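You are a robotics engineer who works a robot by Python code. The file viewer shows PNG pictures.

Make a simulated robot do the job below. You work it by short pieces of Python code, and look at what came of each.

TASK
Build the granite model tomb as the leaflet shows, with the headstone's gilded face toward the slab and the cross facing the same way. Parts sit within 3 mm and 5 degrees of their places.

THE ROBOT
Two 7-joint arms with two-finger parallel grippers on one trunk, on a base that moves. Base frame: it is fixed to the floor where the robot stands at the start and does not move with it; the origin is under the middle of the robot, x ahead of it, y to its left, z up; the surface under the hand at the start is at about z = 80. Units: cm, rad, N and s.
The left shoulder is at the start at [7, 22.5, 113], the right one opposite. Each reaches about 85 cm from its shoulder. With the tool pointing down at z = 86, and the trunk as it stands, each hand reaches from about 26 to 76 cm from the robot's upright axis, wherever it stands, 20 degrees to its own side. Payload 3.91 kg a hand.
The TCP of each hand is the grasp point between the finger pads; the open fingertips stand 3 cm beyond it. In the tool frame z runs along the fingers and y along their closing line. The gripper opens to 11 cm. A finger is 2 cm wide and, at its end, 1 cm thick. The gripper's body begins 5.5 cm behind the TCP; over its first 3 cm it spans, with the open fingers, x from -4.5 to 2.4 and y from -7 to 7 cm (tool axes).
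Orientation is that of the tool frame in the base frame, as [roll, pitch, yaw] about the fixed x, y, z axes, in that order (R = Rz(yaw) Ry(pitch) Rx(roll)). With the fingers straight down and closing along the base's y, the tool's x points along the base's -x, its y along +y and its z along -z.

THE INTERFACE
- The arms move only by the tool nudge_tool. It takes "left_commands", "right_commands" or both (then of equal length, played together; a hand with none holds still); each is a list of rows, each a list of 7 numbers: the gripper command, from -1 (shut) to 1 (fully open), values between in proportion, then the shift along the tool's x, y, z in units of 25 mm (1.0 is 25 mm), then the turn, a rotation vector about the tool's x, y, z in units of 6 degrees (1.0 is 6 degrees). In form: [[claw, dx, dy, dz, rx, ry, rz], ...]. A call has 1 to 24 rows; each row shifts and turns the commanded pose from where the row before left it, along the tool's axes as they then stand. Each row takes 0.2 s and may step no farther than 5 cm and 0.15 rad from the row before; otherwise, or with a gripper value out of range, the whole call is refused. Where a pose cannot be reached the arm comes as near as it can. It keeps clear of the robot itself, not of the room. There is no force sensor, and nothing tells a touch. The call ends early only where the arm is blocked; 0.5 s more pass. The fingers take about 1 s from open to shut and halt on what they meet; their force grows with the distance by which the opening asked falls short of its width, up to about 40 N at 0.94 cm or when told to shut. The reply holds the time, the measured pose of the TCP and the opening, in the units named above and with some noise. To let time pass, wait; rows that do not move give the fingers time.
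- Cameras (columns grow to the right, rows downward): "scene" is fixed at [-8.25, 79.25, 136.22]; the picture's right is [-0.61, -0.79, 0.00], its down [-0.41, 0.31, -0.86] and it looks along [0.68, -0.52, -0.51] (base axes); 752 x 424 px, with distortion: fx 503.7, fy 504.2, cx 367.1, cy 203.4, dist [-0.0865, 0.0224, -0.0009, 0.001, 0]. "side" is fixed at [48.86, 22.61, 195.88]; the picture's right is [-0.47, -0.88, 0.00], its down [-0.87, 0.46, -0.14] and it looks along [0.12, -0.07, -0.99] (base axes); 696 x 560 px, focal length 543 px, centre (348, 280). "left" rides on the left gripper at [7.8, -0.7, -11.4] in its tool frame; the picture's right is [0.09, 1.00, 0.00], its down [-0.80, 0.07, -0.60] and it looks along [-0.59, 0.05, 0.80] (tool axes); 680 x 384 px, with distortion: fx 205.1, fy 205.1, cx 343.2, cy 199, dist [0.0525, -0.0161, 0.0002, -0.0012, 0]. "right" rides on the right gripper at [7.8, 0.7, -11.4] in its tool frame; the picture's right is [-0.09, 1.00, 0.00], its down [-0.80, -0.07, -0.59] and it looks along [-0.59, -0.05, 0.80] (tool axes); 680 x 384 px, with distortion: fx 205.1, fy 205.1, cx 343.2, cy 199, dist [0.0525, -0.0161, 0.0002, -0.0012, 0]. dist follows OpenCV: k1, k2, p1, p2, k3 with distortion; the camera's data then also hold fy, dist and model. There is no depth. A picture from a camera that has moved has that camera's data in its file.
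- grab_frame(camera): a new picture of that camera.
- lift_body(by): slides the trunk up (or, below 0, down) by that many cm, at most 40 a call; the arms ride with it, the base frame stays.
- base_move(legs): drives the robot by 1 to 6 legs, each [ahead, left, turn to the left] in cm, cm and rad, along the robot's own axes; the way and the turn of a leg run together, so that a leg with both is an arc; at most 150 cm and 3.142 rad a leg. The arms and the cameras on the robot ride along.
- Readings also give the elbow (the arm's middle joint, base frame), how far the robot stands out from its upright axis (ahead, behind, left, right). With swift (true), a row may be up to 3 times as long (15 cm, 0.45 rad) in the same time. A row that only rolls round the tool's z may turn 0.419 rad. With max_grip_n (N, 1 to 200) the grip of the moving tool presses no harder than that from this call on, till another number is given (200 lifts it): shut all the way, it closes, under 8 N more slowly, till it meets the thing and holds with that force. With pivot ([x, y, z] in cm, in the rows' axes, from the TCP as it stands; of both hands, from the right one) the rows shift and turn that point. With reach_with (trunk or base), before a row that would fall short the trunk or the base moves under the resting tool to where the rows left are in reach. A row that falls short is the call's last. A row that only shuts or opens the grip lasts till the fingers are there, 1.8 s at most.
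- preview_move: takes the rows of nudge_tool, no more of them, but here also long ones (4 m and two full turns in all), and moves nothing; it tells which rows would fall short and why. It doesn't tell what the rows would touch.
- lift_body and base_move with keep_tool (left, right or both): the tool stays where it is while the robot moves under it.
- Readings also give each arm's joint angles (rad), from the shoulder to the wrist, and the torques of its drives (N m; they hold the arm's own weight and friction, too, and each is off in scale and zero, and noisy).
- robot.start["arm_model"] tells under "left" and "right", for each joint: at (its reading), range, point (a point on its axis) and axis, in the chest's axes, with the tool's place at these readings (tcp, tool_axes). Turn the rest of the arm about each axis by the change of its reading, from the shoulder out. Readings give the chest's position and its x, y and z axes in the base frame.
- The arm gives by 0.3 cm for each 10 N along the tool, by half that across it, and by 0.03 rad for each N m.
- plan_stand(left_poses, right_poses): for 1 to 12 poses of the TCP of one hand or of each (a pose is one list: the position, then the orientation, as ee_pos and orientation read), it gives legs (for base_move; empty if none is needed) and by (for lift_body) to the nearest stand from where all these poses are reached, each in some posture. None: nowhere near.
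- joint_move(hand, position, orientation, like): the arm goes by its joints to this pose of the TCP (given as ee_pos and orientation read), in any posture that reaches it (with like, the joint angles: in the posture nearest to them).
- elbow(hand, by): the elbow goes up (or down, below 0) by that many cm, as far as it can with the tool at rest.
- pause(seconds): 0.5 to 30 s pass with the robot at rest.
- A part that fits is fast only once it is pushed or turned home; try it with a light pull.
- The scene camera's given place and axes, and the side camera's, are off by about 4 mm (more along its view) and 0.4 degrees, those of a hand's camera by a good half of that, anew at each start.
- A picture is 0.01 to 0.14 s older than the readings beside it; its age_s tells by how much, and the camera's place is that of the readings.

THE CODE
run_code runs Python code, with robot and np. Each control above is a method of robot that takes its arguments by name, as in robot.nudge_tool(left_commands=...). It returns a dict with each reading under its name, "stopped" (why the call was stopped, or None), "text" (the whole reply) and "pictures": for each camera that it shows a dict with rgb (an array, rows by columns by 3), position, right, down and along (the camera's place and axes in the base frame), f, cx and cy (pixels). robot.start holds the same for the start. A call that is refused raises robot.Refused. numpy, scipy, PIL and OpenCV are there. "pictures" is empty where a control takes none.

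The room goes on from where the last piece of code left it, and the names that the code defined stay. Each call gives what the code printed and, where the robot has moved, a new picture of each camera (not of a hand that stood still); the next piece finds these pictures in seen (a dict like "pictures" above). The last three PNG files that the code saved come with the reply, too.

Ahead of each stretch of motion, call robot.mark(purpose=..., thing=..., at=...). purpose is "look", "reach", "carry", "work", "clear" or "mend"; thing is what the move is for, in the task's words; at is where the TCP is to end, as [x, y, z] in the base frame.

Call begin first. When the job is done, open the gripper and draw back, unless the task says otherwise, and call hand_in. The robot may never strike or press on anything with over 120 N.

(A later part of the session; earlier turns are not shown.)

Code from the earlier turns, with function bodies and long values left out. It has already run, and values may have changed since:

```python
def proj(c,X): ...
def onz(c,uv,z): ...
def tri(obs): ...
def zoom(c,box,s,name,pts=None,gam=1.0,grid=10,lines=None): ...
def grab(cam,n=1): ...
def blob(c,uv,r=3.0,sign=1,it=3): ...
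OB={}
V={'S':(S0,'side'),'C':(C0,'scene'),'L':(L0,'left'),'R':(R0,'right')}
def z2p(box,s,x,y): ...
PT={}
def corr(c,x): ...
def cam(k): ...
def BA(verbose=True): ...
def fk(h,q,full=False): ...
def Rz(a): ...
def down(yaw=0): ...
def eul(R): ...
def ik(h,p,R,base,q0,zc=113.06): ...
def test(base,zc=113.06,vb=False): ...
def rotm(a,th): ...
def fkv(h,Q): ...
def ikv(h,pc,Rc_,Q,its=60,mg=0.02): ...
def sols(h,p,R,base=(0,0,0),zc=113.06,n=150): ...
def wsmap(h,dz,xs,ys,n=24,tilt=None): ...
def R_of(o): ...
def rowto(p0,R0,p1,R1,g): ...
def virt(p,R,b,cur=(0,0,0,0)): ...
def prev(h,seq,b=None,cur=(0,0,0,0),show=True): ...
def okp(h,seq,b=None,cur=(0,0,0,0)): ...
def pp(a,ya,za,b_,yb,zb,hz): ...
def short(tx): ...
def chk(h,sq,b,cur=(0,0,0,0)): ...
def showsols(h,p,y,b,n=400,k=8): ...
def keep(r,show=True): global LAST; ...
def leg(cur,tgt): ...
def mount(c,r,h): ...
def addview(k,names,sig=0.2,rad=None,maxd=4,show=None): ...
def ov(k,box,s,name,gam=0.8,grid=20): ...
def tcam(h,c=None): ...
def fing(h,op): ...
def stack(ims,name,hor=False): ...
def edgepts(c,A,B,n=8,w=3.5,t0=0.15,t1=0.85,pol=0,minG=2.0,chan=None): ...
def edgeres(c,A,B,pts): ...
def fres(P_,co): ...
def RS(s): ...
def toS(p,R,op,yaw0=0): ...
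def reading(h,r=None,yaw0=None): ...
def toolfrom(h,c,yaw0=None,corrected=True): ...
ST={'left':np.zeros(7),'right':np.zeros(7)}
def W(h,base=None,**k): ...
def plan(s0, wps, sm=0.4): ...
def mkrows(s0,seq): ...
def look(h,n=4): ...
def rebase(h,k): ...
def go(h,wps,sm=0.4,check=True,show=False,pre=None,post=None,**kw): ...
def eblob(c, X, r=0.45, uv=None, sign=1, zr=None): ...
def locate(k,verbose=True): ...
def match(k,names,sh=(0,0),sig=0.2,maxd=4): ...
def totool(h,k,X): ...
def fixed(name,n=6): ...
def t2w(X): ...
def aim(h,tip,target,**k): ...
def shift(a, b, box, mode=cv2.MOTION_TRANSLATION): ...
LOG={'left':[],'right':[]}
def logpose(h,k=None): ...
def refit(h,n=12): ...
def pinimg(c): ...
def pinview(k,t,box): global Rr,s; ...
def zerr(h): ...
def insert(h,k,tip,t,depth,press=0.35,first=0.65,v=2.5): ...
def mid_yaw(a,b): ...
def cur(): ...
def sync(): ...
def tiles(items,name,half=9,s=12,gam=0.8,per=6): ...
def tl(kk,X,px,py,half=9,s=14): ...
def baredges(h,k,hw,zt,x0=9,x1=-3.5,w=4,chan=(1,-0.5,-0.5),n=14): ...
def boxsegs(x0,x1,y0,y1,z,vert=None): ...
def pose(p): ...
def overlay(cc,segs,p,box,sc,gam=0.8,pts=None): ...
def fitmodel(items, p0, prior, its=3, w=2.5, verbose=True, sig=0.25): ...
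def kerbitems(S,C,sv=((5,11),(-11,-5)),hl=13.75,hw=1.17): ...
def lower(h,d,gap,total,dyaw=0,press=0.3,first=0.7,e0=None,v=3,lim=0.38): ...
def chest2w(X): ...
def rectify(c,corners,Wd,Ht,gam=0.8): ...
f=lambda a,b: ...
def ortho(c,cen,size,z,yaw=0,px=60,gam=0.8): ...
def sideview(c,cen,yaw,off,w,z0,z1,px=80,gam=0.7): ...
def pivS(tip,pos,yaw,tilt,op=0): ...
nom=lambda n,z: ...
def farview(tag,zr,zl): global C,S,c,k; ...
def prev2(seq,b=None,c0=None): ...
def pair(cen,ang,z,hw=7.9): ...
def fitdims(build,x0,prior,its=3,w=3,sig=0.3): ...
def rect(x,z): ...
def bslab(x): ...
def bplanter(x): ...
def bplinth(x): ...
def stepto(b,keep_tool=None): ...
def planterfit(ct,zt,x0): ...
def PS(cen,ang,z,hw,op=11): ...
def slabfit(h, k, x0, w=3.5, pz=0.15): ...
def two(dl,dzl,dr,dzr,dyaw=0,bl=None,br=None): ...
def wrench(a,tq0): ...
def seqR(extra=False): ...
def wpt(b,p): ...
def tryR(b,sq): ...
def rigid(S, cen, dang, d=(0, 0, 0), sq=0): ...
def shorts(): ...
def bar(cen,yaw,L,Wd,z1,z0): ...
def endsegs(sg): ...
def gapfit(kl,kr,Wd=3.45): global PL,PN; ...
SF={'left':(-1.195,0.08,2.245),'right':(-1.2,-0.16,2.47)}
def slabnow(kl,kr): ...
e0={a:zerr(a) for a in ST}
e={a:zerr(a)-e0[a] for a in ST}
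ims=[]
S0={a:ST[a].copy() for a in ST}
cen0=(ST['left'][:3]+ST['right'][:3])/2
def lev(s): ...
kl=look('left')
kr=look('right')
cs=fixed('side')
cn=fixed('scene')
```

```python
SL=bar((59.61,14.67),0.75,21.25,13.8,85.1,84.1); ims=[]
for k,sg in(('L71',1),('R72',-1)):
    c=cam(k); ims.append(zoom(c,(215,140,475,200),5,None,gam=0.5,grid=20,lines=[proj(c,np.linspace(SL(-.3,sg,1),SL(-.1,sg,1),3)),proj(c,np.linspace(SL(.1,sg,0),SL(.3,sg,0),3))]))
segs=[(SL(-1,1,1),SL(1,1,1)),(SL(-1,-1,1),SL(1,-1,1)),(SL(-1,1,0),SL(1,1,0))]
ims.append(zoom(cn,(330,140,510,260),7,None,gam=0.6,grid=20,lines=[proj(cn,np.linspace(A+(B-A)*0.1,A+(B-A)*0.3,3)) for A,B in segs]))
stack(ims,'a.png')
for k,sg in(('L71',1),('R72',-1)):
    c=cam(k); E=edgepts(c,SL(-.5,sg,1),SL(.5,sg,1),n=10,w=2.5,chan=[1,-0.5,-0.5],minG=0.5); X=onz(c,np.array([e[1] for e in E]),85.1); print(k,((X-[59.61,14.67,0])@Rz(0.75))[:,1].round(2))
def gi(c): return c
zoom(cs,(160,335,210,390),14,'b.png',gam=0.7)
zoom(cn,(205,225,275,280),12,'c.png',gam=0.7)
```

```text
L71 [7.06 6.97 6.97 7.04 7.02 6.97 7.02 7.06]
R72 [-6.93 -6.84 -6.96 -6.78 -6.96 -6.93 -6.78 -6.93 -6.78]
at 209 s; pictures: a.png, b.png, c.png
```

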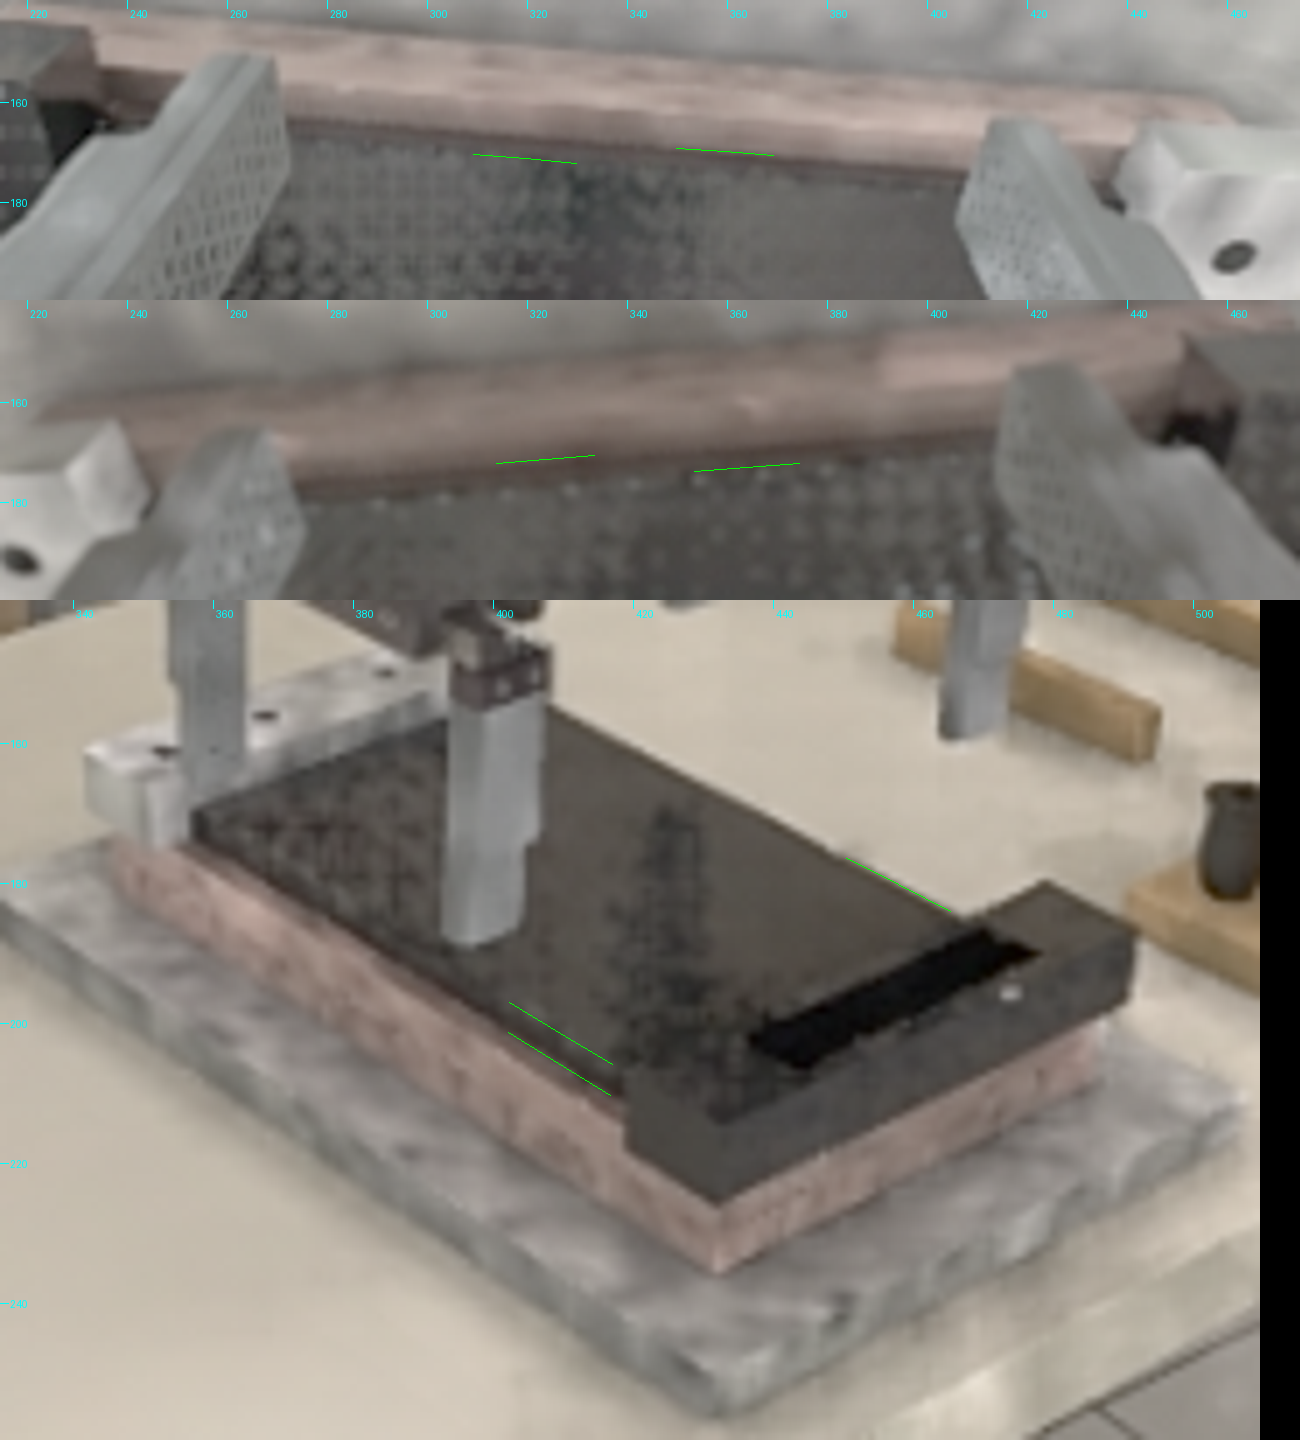

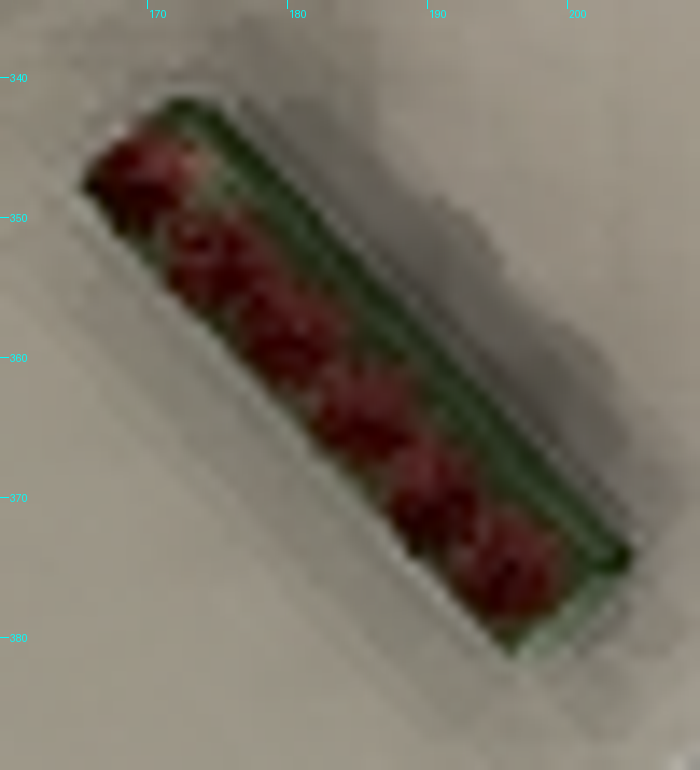

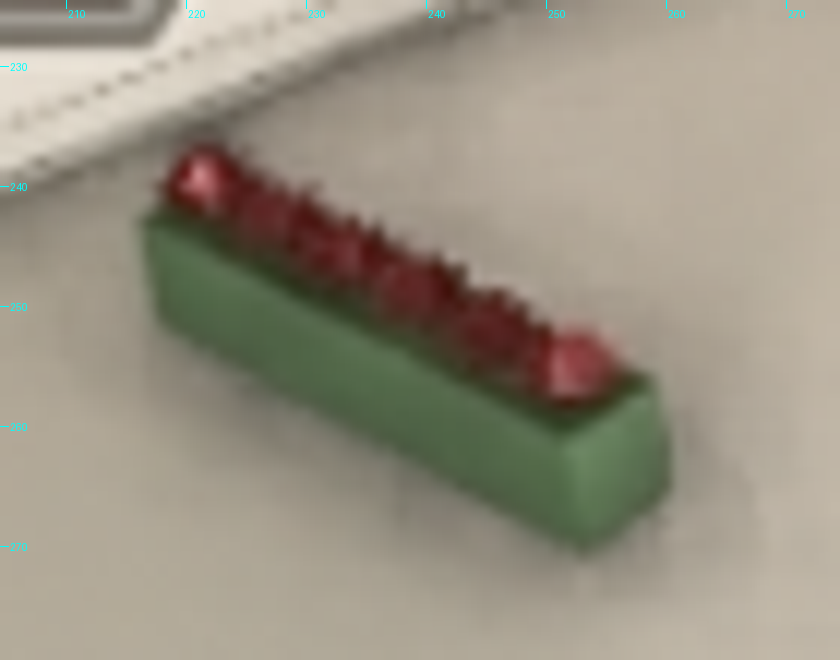

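```python
ST['left'][:3]+=[-0.12,-0.33,0.04]; ST['right'][:3]+=[-0.05,-0.42,0.12]; ST['left'][3]+=0.1; ST['right'][3]+=0.15
for a in ST: LOG[a]=[]
def bbI(x):
    B_=bar(x[:2],x[2],x[3],x[4],79.66+x[5],79.66); kk=dict(n=6,minG=3)
    return [(cn,B_(-1,1,0),B_(1,1,0),kk),(cn,B_(-1,1,0),B_(-1,-1,0),kk),(cn,B_(1,1,0),B_(1,1,1),dict(n=3)),(cn,B_(-1,-1,0),B_(-1,-1,1),dict(n=3)),(cn,B_(-1,1,1),B_(1,1,1),dict(n=6,chan=[0,1,0])),(cn,B_(-1,1,1),B_(-1,-1,1),dict(n=3,chan=[0,1,0])),
            (cs,B_(-1,-1,0),B_(1,-1,0),kk),(cs,B_(-1,1,1),B_(1,1,1),kk),(cs,B_(1,1,1),B_(1,-1,1),dict(n=3)),(cs,B_(-1,1,0),B_(-1,-1,0),dict(n=3))]
xi=fitdims(bbI,[64,53.7,16,9.6,1.9,2.6],[.5,.5,3,.3,.2,.3],w=3,its=4)
stack([zoom(c_,bx,10,None,gam=0.7,lines=[proj(c_,np.linspace(A,B,3)) for cc,A,B,_ in bbI(xi) if cc is c_]) for c_,bx in((cs,(160,335,210,390)),(cn,(205,225,275,280)))],'a.png',hor=True)
sync()
print(prev2([(((61,35,95),-110),((54,-8,92.5),90)),(((63.5,52,93),-160),((46.3,-24,90.5),90)),(((64,53.7,90),-164),((45.86,-25.95,87),90)),(((64,53.7,84),-164),((45.86,-25.95,84.3),90))]))
```

```text
fit [63.763 53.705 16.862  9.653  1.854  2.252] sd [0.03 0.02 0.37 0.05 0.04 0.04]
   ['6:-0.2', '6:0.2', '3:-0.0', '3:-0.0', '6:0.1', '3:0.1', '6:-0.1', '6:0.0', '3:-0.0', '3:-1.4']
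every row is in reach
at 209 s; pictures: scene, side, a.png
```

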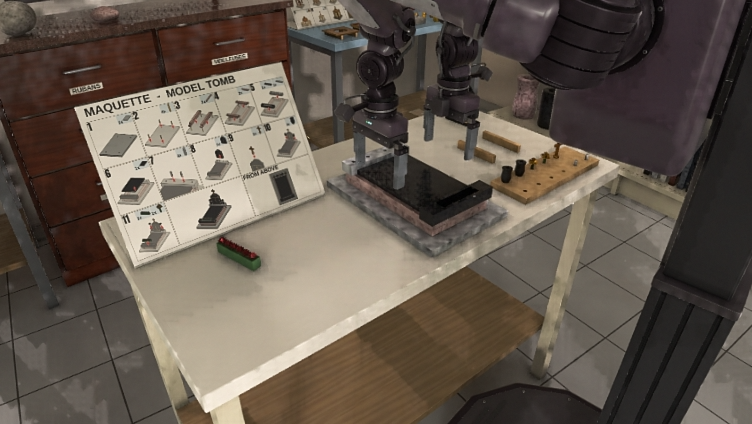

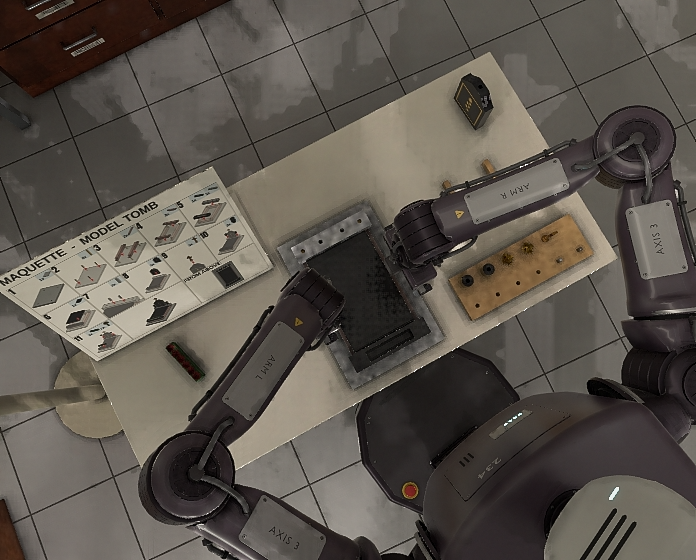

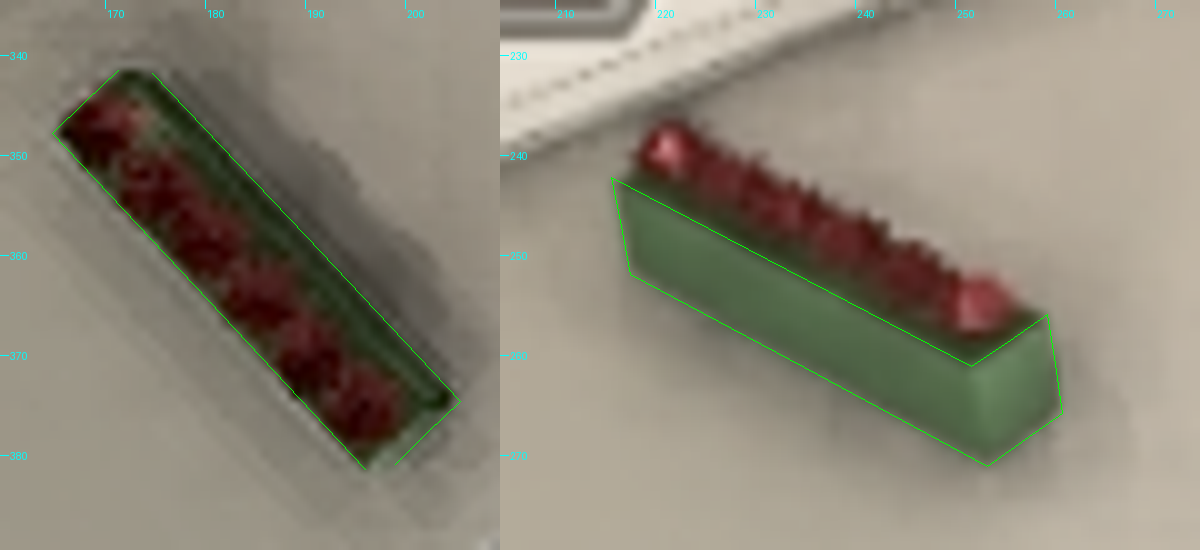

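```python
robot.mark(purpose='reach',thing='steel dowel',at=[45.86,-25.93,84.4])
def B2(l,r): return np.r_[l,r]
L_,R_='left','right'
r=go('both',[(B2(W(L_,p=(61,35,93),yaw=-115,op=9),W(R_,p=(53.5,-9,92.3),yaw=90.6,op=6)),22),
             (B2(W(L_,p=(63.6,52.5,92),yaw=-161,op=5),W(R_,p=(46.2,-24.5,90.5),yaw=90.6,op=3)),22),
             (B2(W(L_,p=(63.76,53.7,89.5),yaw=-163.1,op=5),W(R_,p=(45.86,-25.93,87.2),yaw=90.6,op=3)),7)])
kr=look('right'); kl=look('left'); print(kr,kl)
c=cam(kr); zoom(c,(230,20,470,260),5,'a.png',gam=0.8,grid=20,pts=proj(c,[PT['dw1'],nom('dw1',81.22),PT['dw2'],nom('dw2',81.22),PT['th3']]))
```

```text
left rows 14 t 213.0 cmd [  63.76   53.7    89.5  -163.1     0.      0.      5.  ] read-cmd [ 0.07 -0.01 -0.26 -0.06  0.29  0.15 -0.01] q [ 1.72  0.79 -2.18  1.27 -1.12  0.24 -0.95] tq [16.74, -1.76, 6.85, -2.06, -0.1, 0.11, -0.08]
right rows 14 t 213.0 cmd [ 45.86 -25.93  87.2   90.6    0.     0.     3.  ] read-cmd [ 0.1   0.16 -0.15 -0.27  0.34  0.04 -0.01] q [ 1.65  1.87 -2.13  2.28 -1.2  -0.32  0.52] tq [1.98, -0.51, 5.67, 1.06, 0.0, -0.1, 0.0]
R73 L74
at 213 s; pictures: scene, right, left, side, a.png
```

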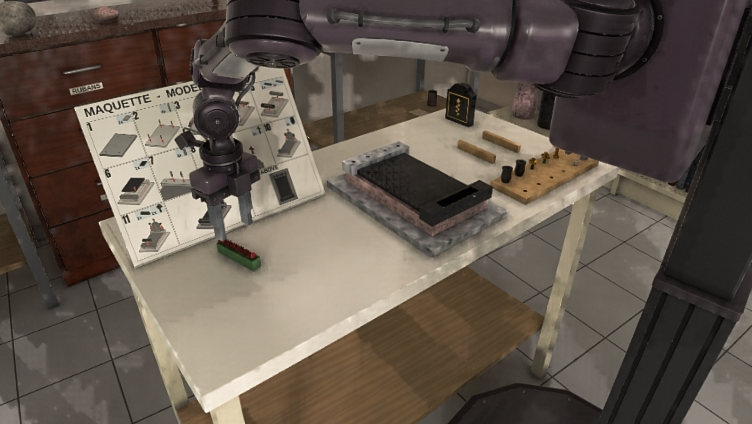

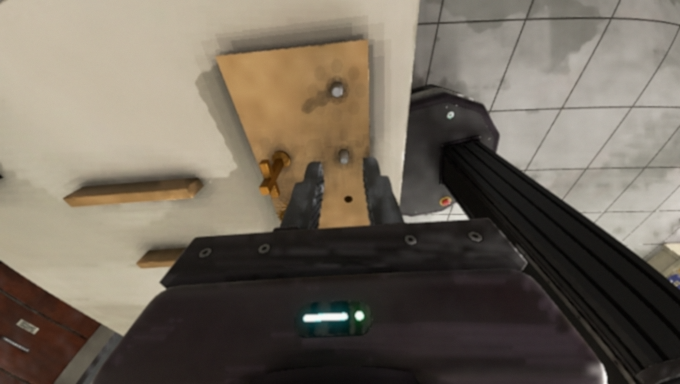

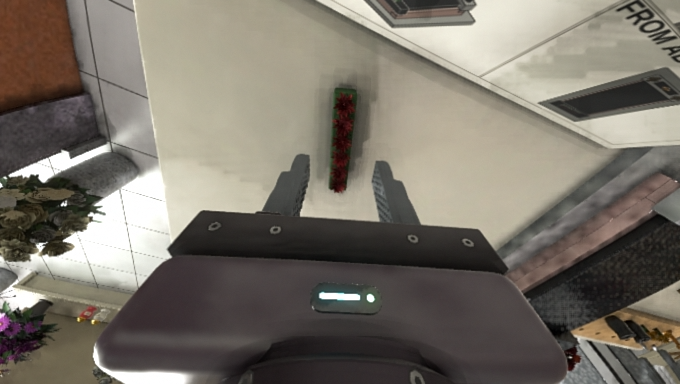

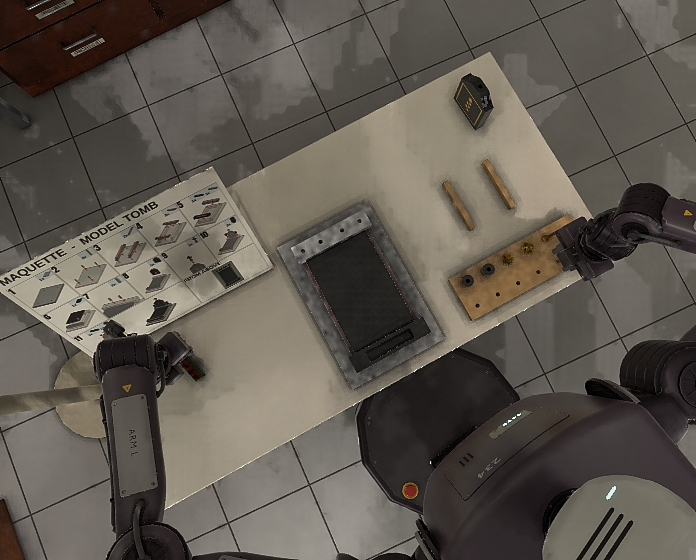

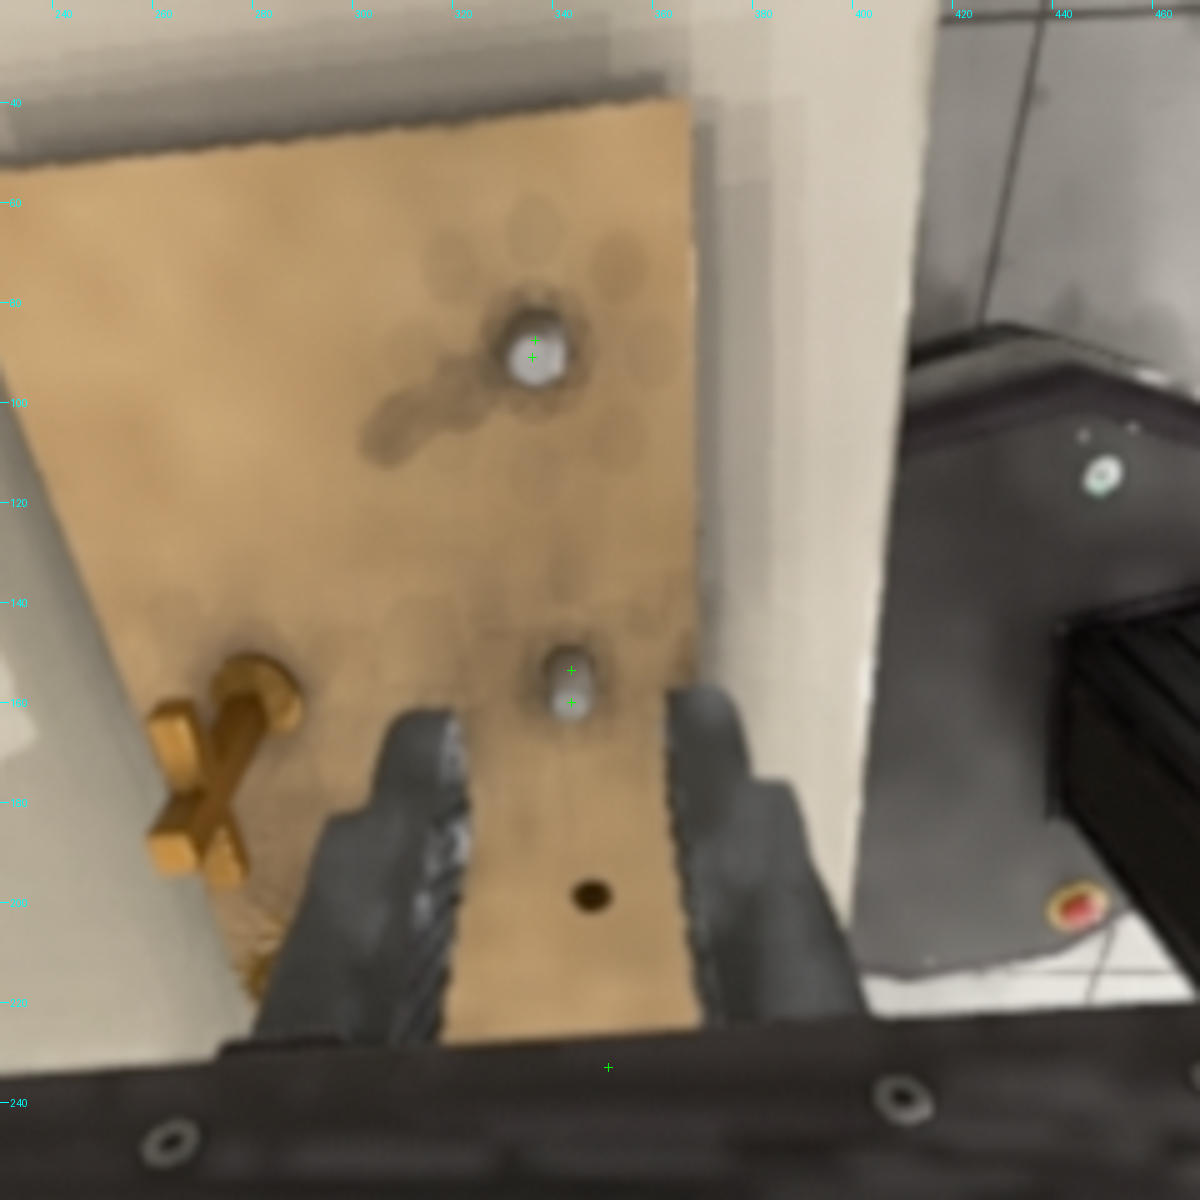

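```python
CS1=fixed('side',10); CN1=fixed('scene',10)
PT['th4']=np.array([45.82,-20.98,81.23]); OB['th4']={}
c=cam(kr); print(onz(c,np.array([eblob(c,PT['th4'])]),81.23), onz(c,np.array([[343.6,159.8],[336.6,91.0]]),82.46))
s=(toolfrom(R_,c)+reading(R_))/2; print(s.round(2),toolfrom(R_,c).round(2))
s=toolfrom(R_,c); X=onz(c,np.array([[343.6,159.8]]),82.46)[0]
d=np.r_[X[:2],84.42]-s[:3]; d[2]=84.42-(s[2]+reading(R_)[2])/2; print(d)
b=ST[R_].copy()
r=go(R_,[(W(R_,b,d=d*[1,1,0.5],op=2.6),4),(W(R_,b,d=d,op=2.2),3)])
k=look(R_); print(toolfrom(R_,cam(k)).round(2)); ct=tcam(R_,V[k][0])
zoom(ct,(290,110,400,220),9,'a.png',gam=0.8,pts=proj(ct,[(0,0,3.2),(0,0,1.96)]))
```

```text
[[ 45.821 -20.999  81.23 ]] [[ 45.872 -25.954  82.46 ]
 [ 45.942 -30.98   82.46 ]]
[ 45.97 -25.8   87.02  90.45   0.3    0.03   2.99] [ 45.98 -25.82  87.    90.56   0.26   0.02   2.99]
[-0.108 -0.132 -2.603]
right rows 6 t 215.0 cmd [ 45.75 -26.06  84.6   90.6    0.     0.     2.2 ] read-cmd [ 0.02  0.14  0.01 -0.27  0.34  0.03  0.04] q [ 1.6   1.83 -2.19  2.23 -1.08 -0.35  0.48] tq [1.6, -0.77, 4.57, 0.33, 0.29, -0.11, 0.03]
[ 45.71 -26.03  84.5   90.4    0.26   0.02   2.24]
at 215 s; pictures: scene, right, side, a.png
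```

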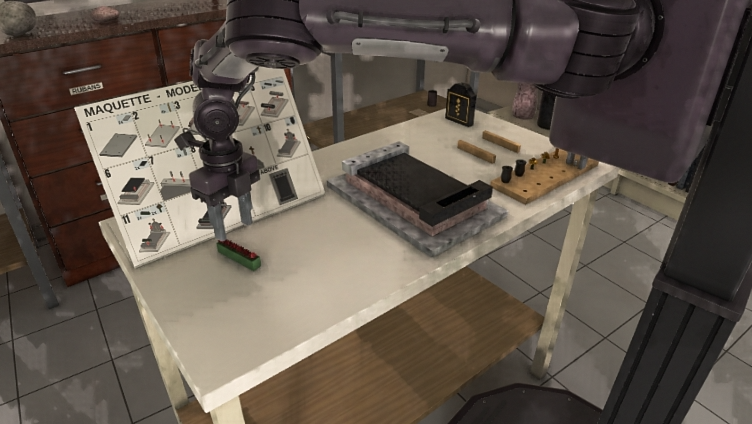

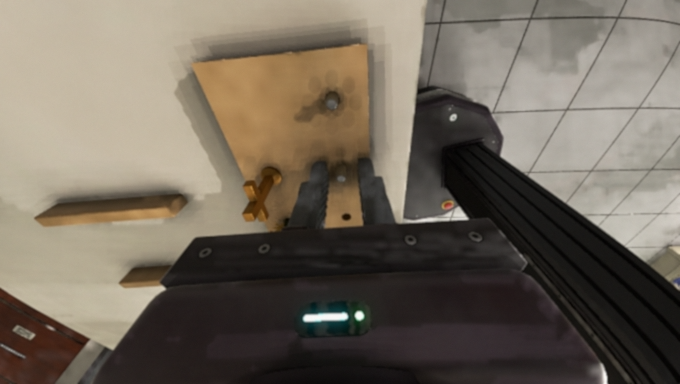

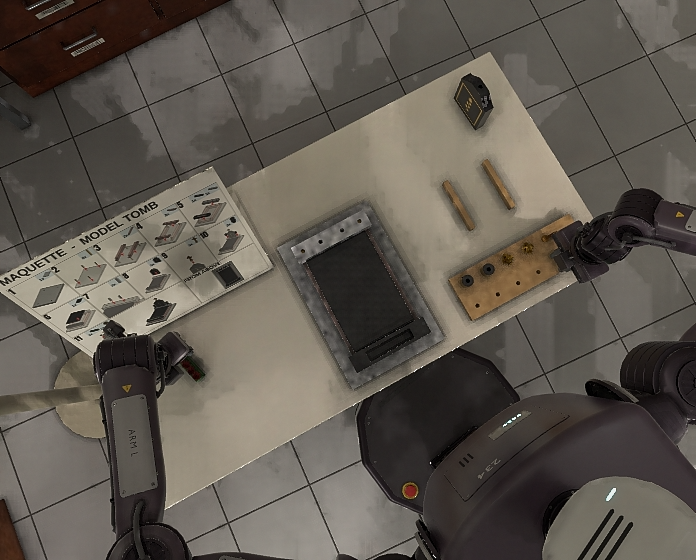

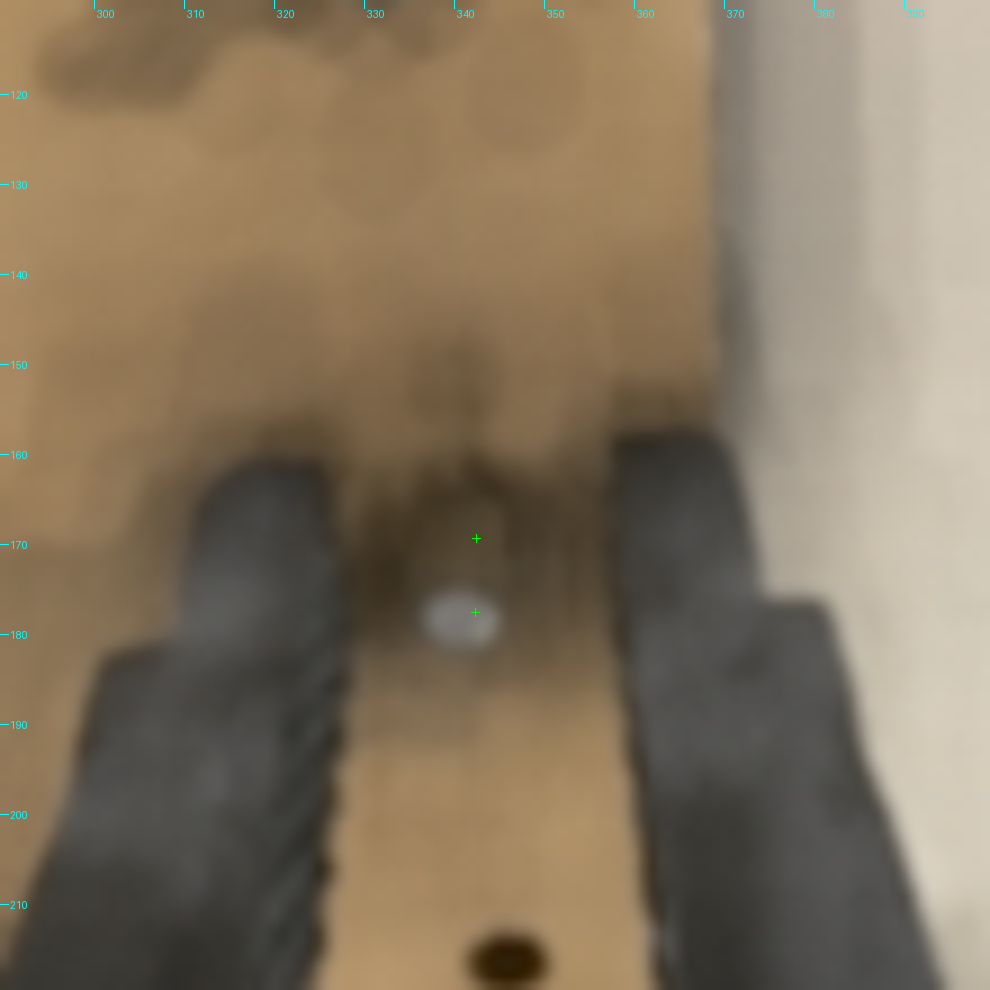

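```python
r=go(R_,[(W(R_,d=(0.16,0.05,-0.1),op=0),3)],sm=0.2,post=0); print(r['right_opening'])
if r['right_opening']>1.0: r=go(R_,[],pre=0); print(r['right_opening'])
k=look(R_); sg=(toolfrom(R_,cam(k))+reading(R_))/2; print(sg.round(2)); ct0=tcam(R_,V[k][0])
robot.mark(purpose='carry',thing='steel dowel',at=[72.26,12.24,89.5])
r=go(R_,[(W(R_,d=(0,0,1.8)),3),(W(R_,d=(0,0,3.5)),7)])
k=look(R_); ct=tcam(R_,V[k][0]); print(k,r['right_opening'])
stack([zoom(c_,(315,135,370,195),12,None,gam=0.6,pts=proj(ct,[(0,0,4.4),(0,0,2.0)]),grid=5) for c_ in(ct0,ct)],'a.png',hor=True)
```

```text
right rows 3 t 216.2 cmd [ 45.91 -26.01  84.5   90.6    0.     0.     0.  ] read-cmd [-0.02  0.11  0.11 -0.1  -0.    0.26  0.62] q [ 1.6   1.81 -2.19  2.22 -1.09 -0.35  0.5 ] tq [1.84, -0.97, 4.44, 0.73, 0.67, -0.07, -0.02]
0.62
[ 45.88 -25.95  84.52  90.43   0.02   0.15   0.62]
right rows 7 t 217.9 cmd [ 45.91 -26.01  88.    90.6    0.     0.     0.  ] read-cmd [ 0.01 -0.01  0.05 -0.21  0.11  0.26  0.62] q [ 1.62  1.88 -2.07  2.3  -1.23 -0.3   0.54] tq [1.27, -0.31, 5.56, 1.01, -0.03, -0.21, 0.01]
R77 0.62
at 218 s; pictures: scene, right, side, a.png
```

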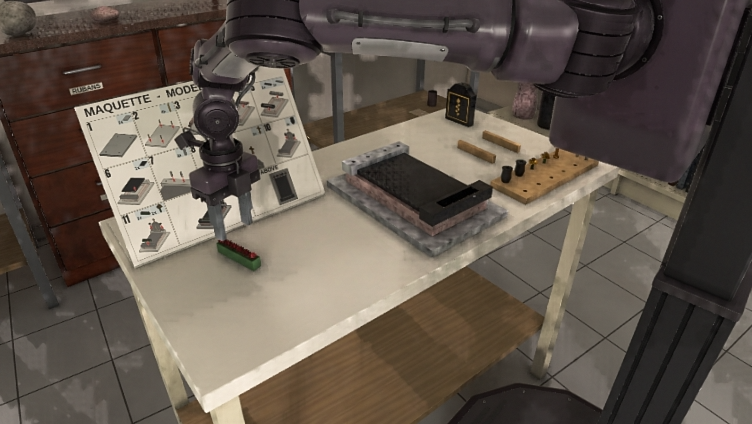

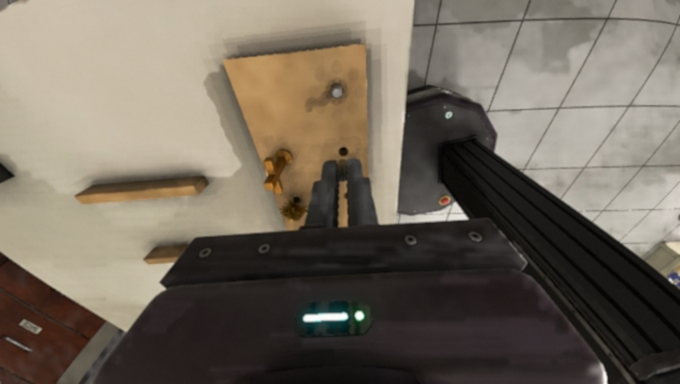

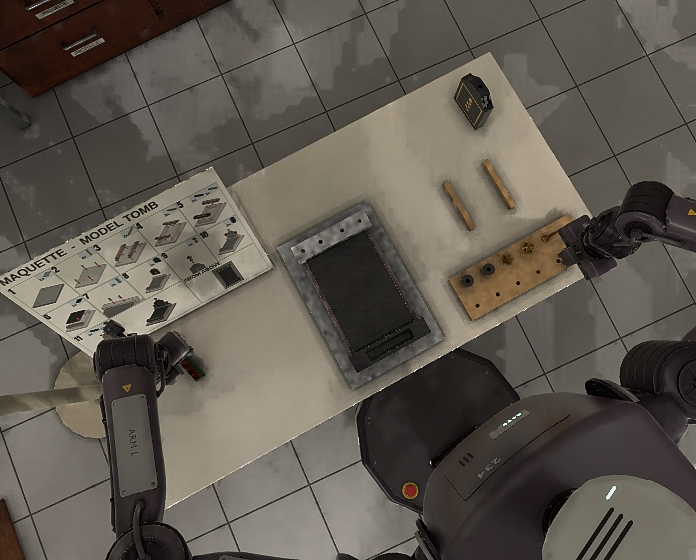

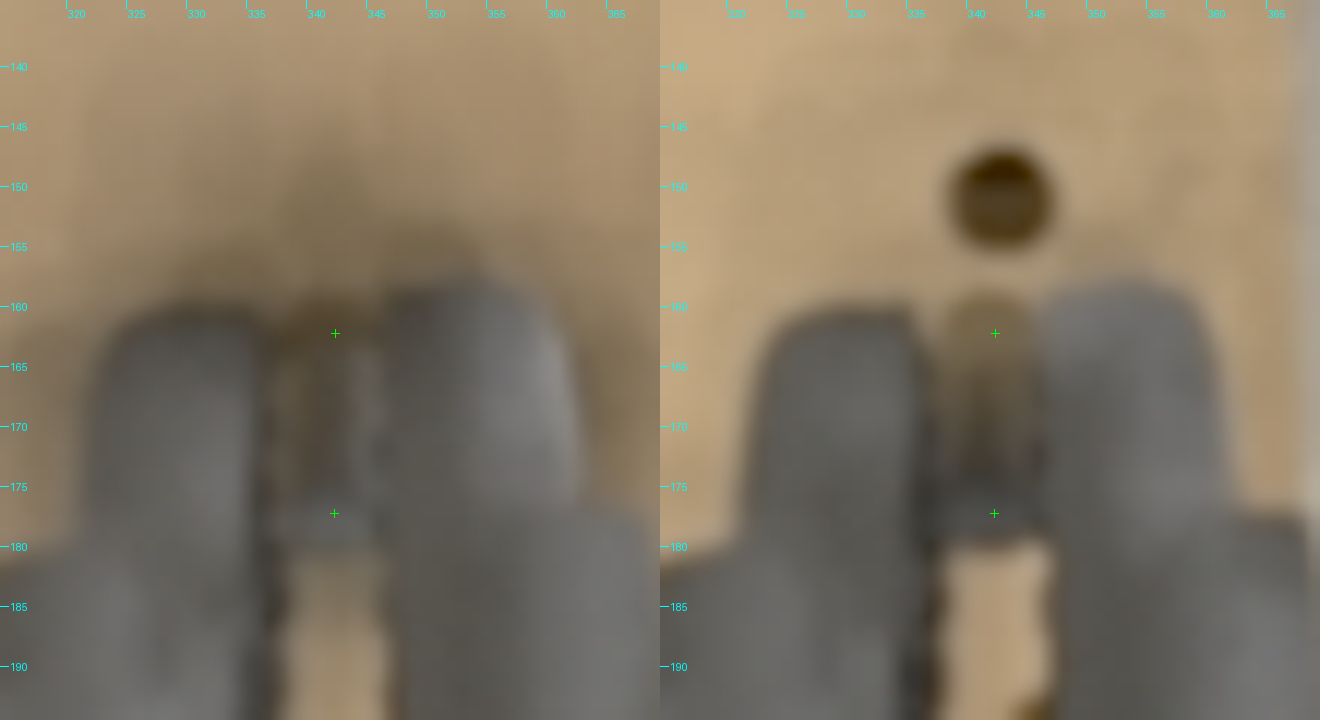

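```python
PT['th5']=onz(cam(k),np.array([eblob(cam(k),nom('dw1',81.23))]),81.23)[0]; print(PT['th5'])
TIP=np.array([0.0,-0.04,4.4]); LOG[R_]=[]
r=go(R_,[(W(R_,p=(46.8,-24.5,92)),12),(W(R_,p=(58,-8,95)),24),(W(R_,p=(71.7,11.5,94.7)),24),(aim(R_,TIP,PT['q2']+[0,0,2.0]),6)])
k=look(R_,6); match(k,['q1','q2']); locate(k); c=cam(k); s=toolfrom(R_,c); print(k,(s[:3]+RS(s)@TIP-PT['q2']).round(2))
cn=fixed('scene'); X=s[:3]+RS(s)@TIP
stack([zoom(c,(300,85,390,230),6,None,gam=0.7,pts=proj(c,[PT['q1'],PT['q2'],PT['q3'],X])),zoom(cn,(360,125,410,170),16,None,gam=0.8,grid=5,pts=proj(cn,[PT['q2'],PT['q1'],PT['q3'],X]))],'a.png',hor=True)
```

```text
[ 45.784 -25.948  81.23 ]
right rows 15 t 222.1 cmd [72.22 12.24 92.69 90.6   0.    0.    0.  ] read-cmd [-0.02 -0.01 -0.12 -0.1   0.11  0.15  0.62] q [ 1.71  0.18 -2.    1.2  -1.23  0.27  1.21] tq [18.02, 0.83, 6.32, -3.3, 0.01, -0.18, 0.04]
R78 corr [ 0.01 -0.01  0.  ] [-0.03 -0.04 -0.04] res {'q1': (0.0, -0.0), 'q2': (-0.0, 0.0)} 
  tool [72.3  12.16 92.38 90.36  0.1   0.13  0.62]
R78 [ 0.06 -0.08  1.69]
at 222 s; pictures: scene, right, side, a.png
```

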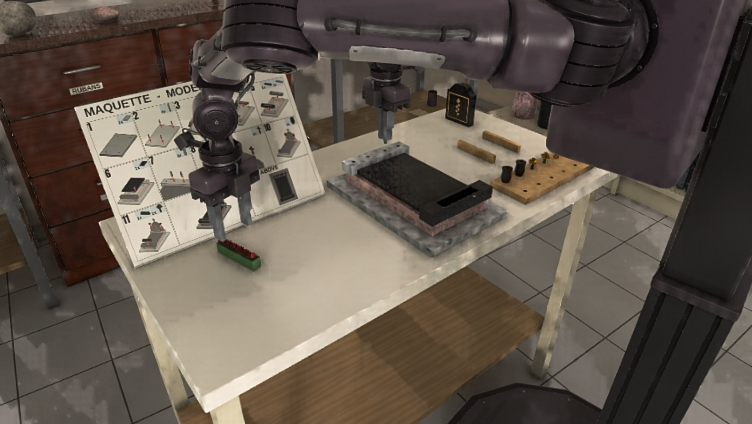

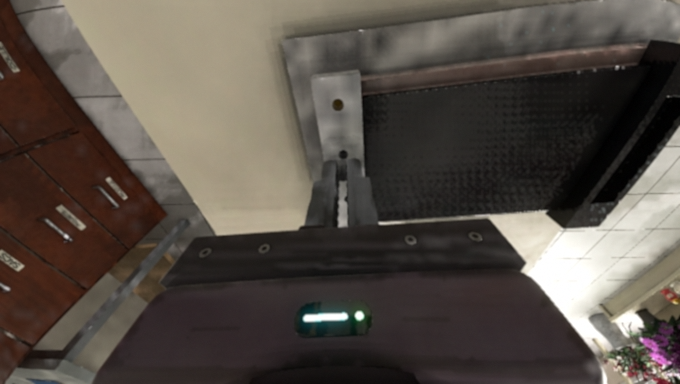

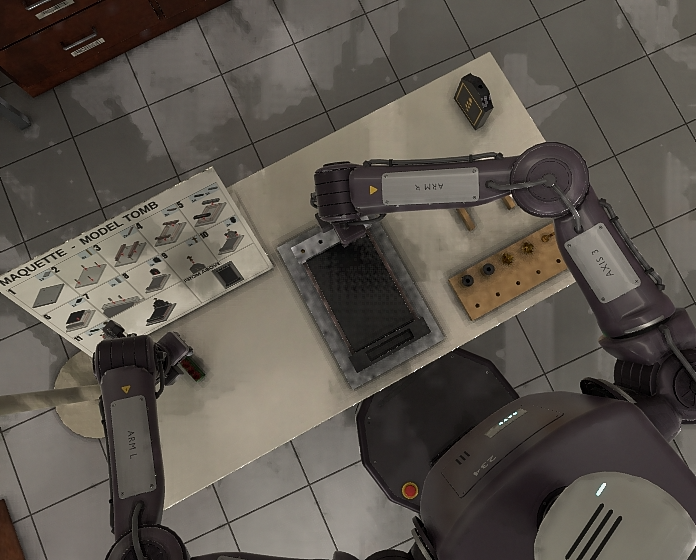

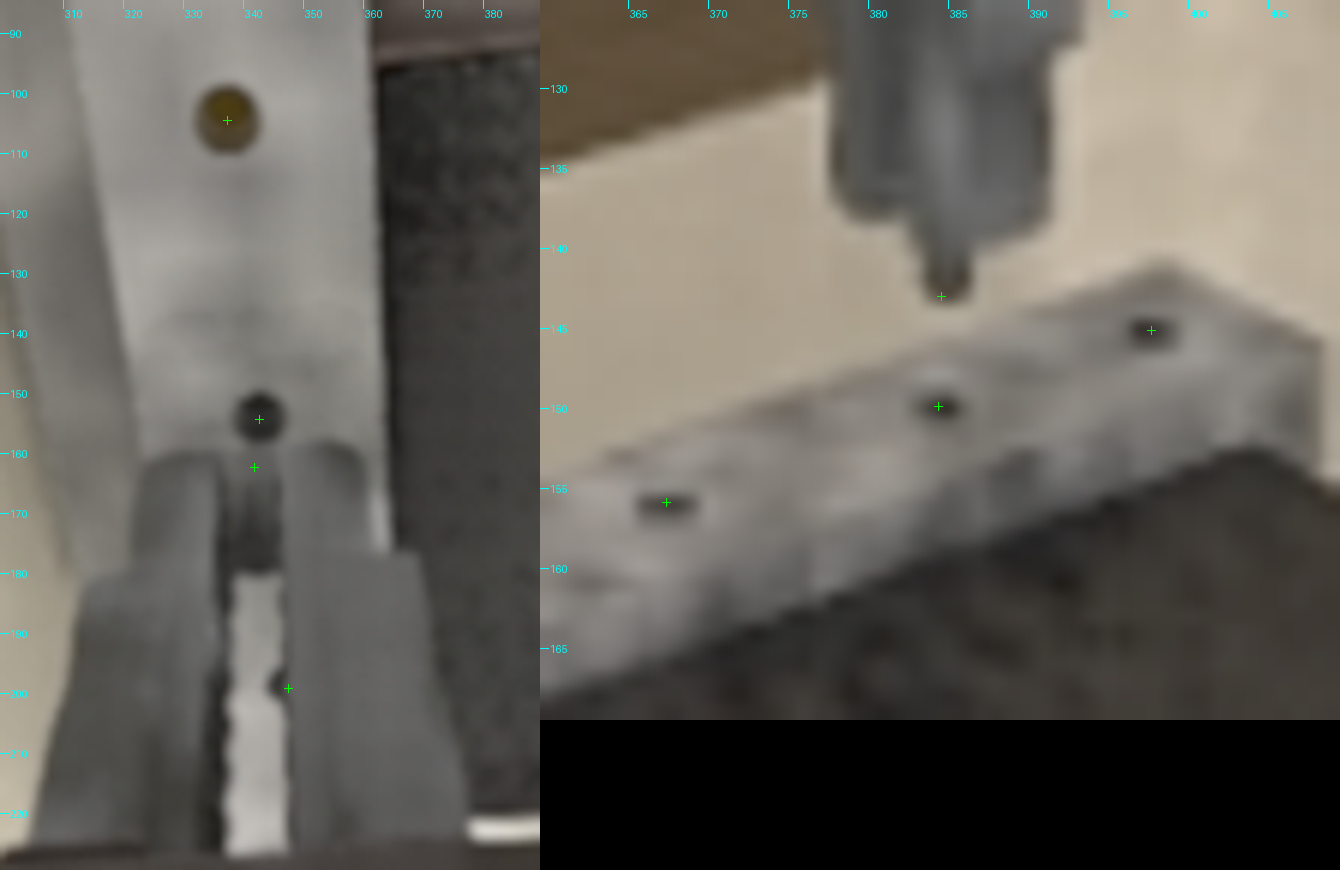

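```python
e=insert(R_,k,TIP,PT['q2']+[0,0.02,-0.05],1.2,press=0.25)
k=look(R_,6); match(k,['q1']); locate(k); s=toolfrom(R_,cam(k)); print((s[:3]+RS(s)@TIP-PT['q2']).round(2), reading(R_))
cn=fixed('scene'); c=cam(k)
stack([zoom(c,(300,85,390,230),6,None,gam=0.7,pts=proj(c,[PT['q1'],PT['q2'],PT['q3']])),zoom(cn,(360,125,410,170),16,None,gam=0.8,grid=5,pts=proj(cn,[PT['q2'],PT['q1'],PT['q3']]))],'a.png',hor=True)
```

```text
to go [-0.06  0.1  -1.74]
right rows 7 t 223.9 cmd [72.16 12.34 90.3  90.6   0.    0.    0.  ] read-cmd [ 0.27 -0.09  0.1  -0.1   0.11  0.26  0.62] q [ 1.66  0.16 -2.02  1.16 -1.2   0.25  1.2 ] tq [18.37, 0.46, 5.9, -3.22, 0.05, -0.32, -0.05]
err at entry [0.15 0.06 0.29]
right rows 4 t 225.0 cmd [72.16 12.34 89.5  90.6   0.    0.    0.  ] read-cmd [ 0.09 -0.01  0.08 -0.27  0.06  0.09  0.62] q [ 1.66  0.15 -2.04  1.16 -1.17  0.26  1.21] tq [15.49, -0.25, 5.79, -2.76, 0.07, 0.05, -0.01]
err at end [ 0.07 -0.01  0.39]
R79 corr [-0.    0.01  0.  ] [0.09 0.03 0.02] res {'q1': (0.0, 0.0)} 
  tool [72.27 12.2  89.6  90.43  0.01  0.05  0.62]
[ 0.04 -0.04 -1.09] [72.25  12.33  89.58  90.332  0.057  0.092  0.62 ]
at 225 s; pictures: scene, right, side, a.png
```

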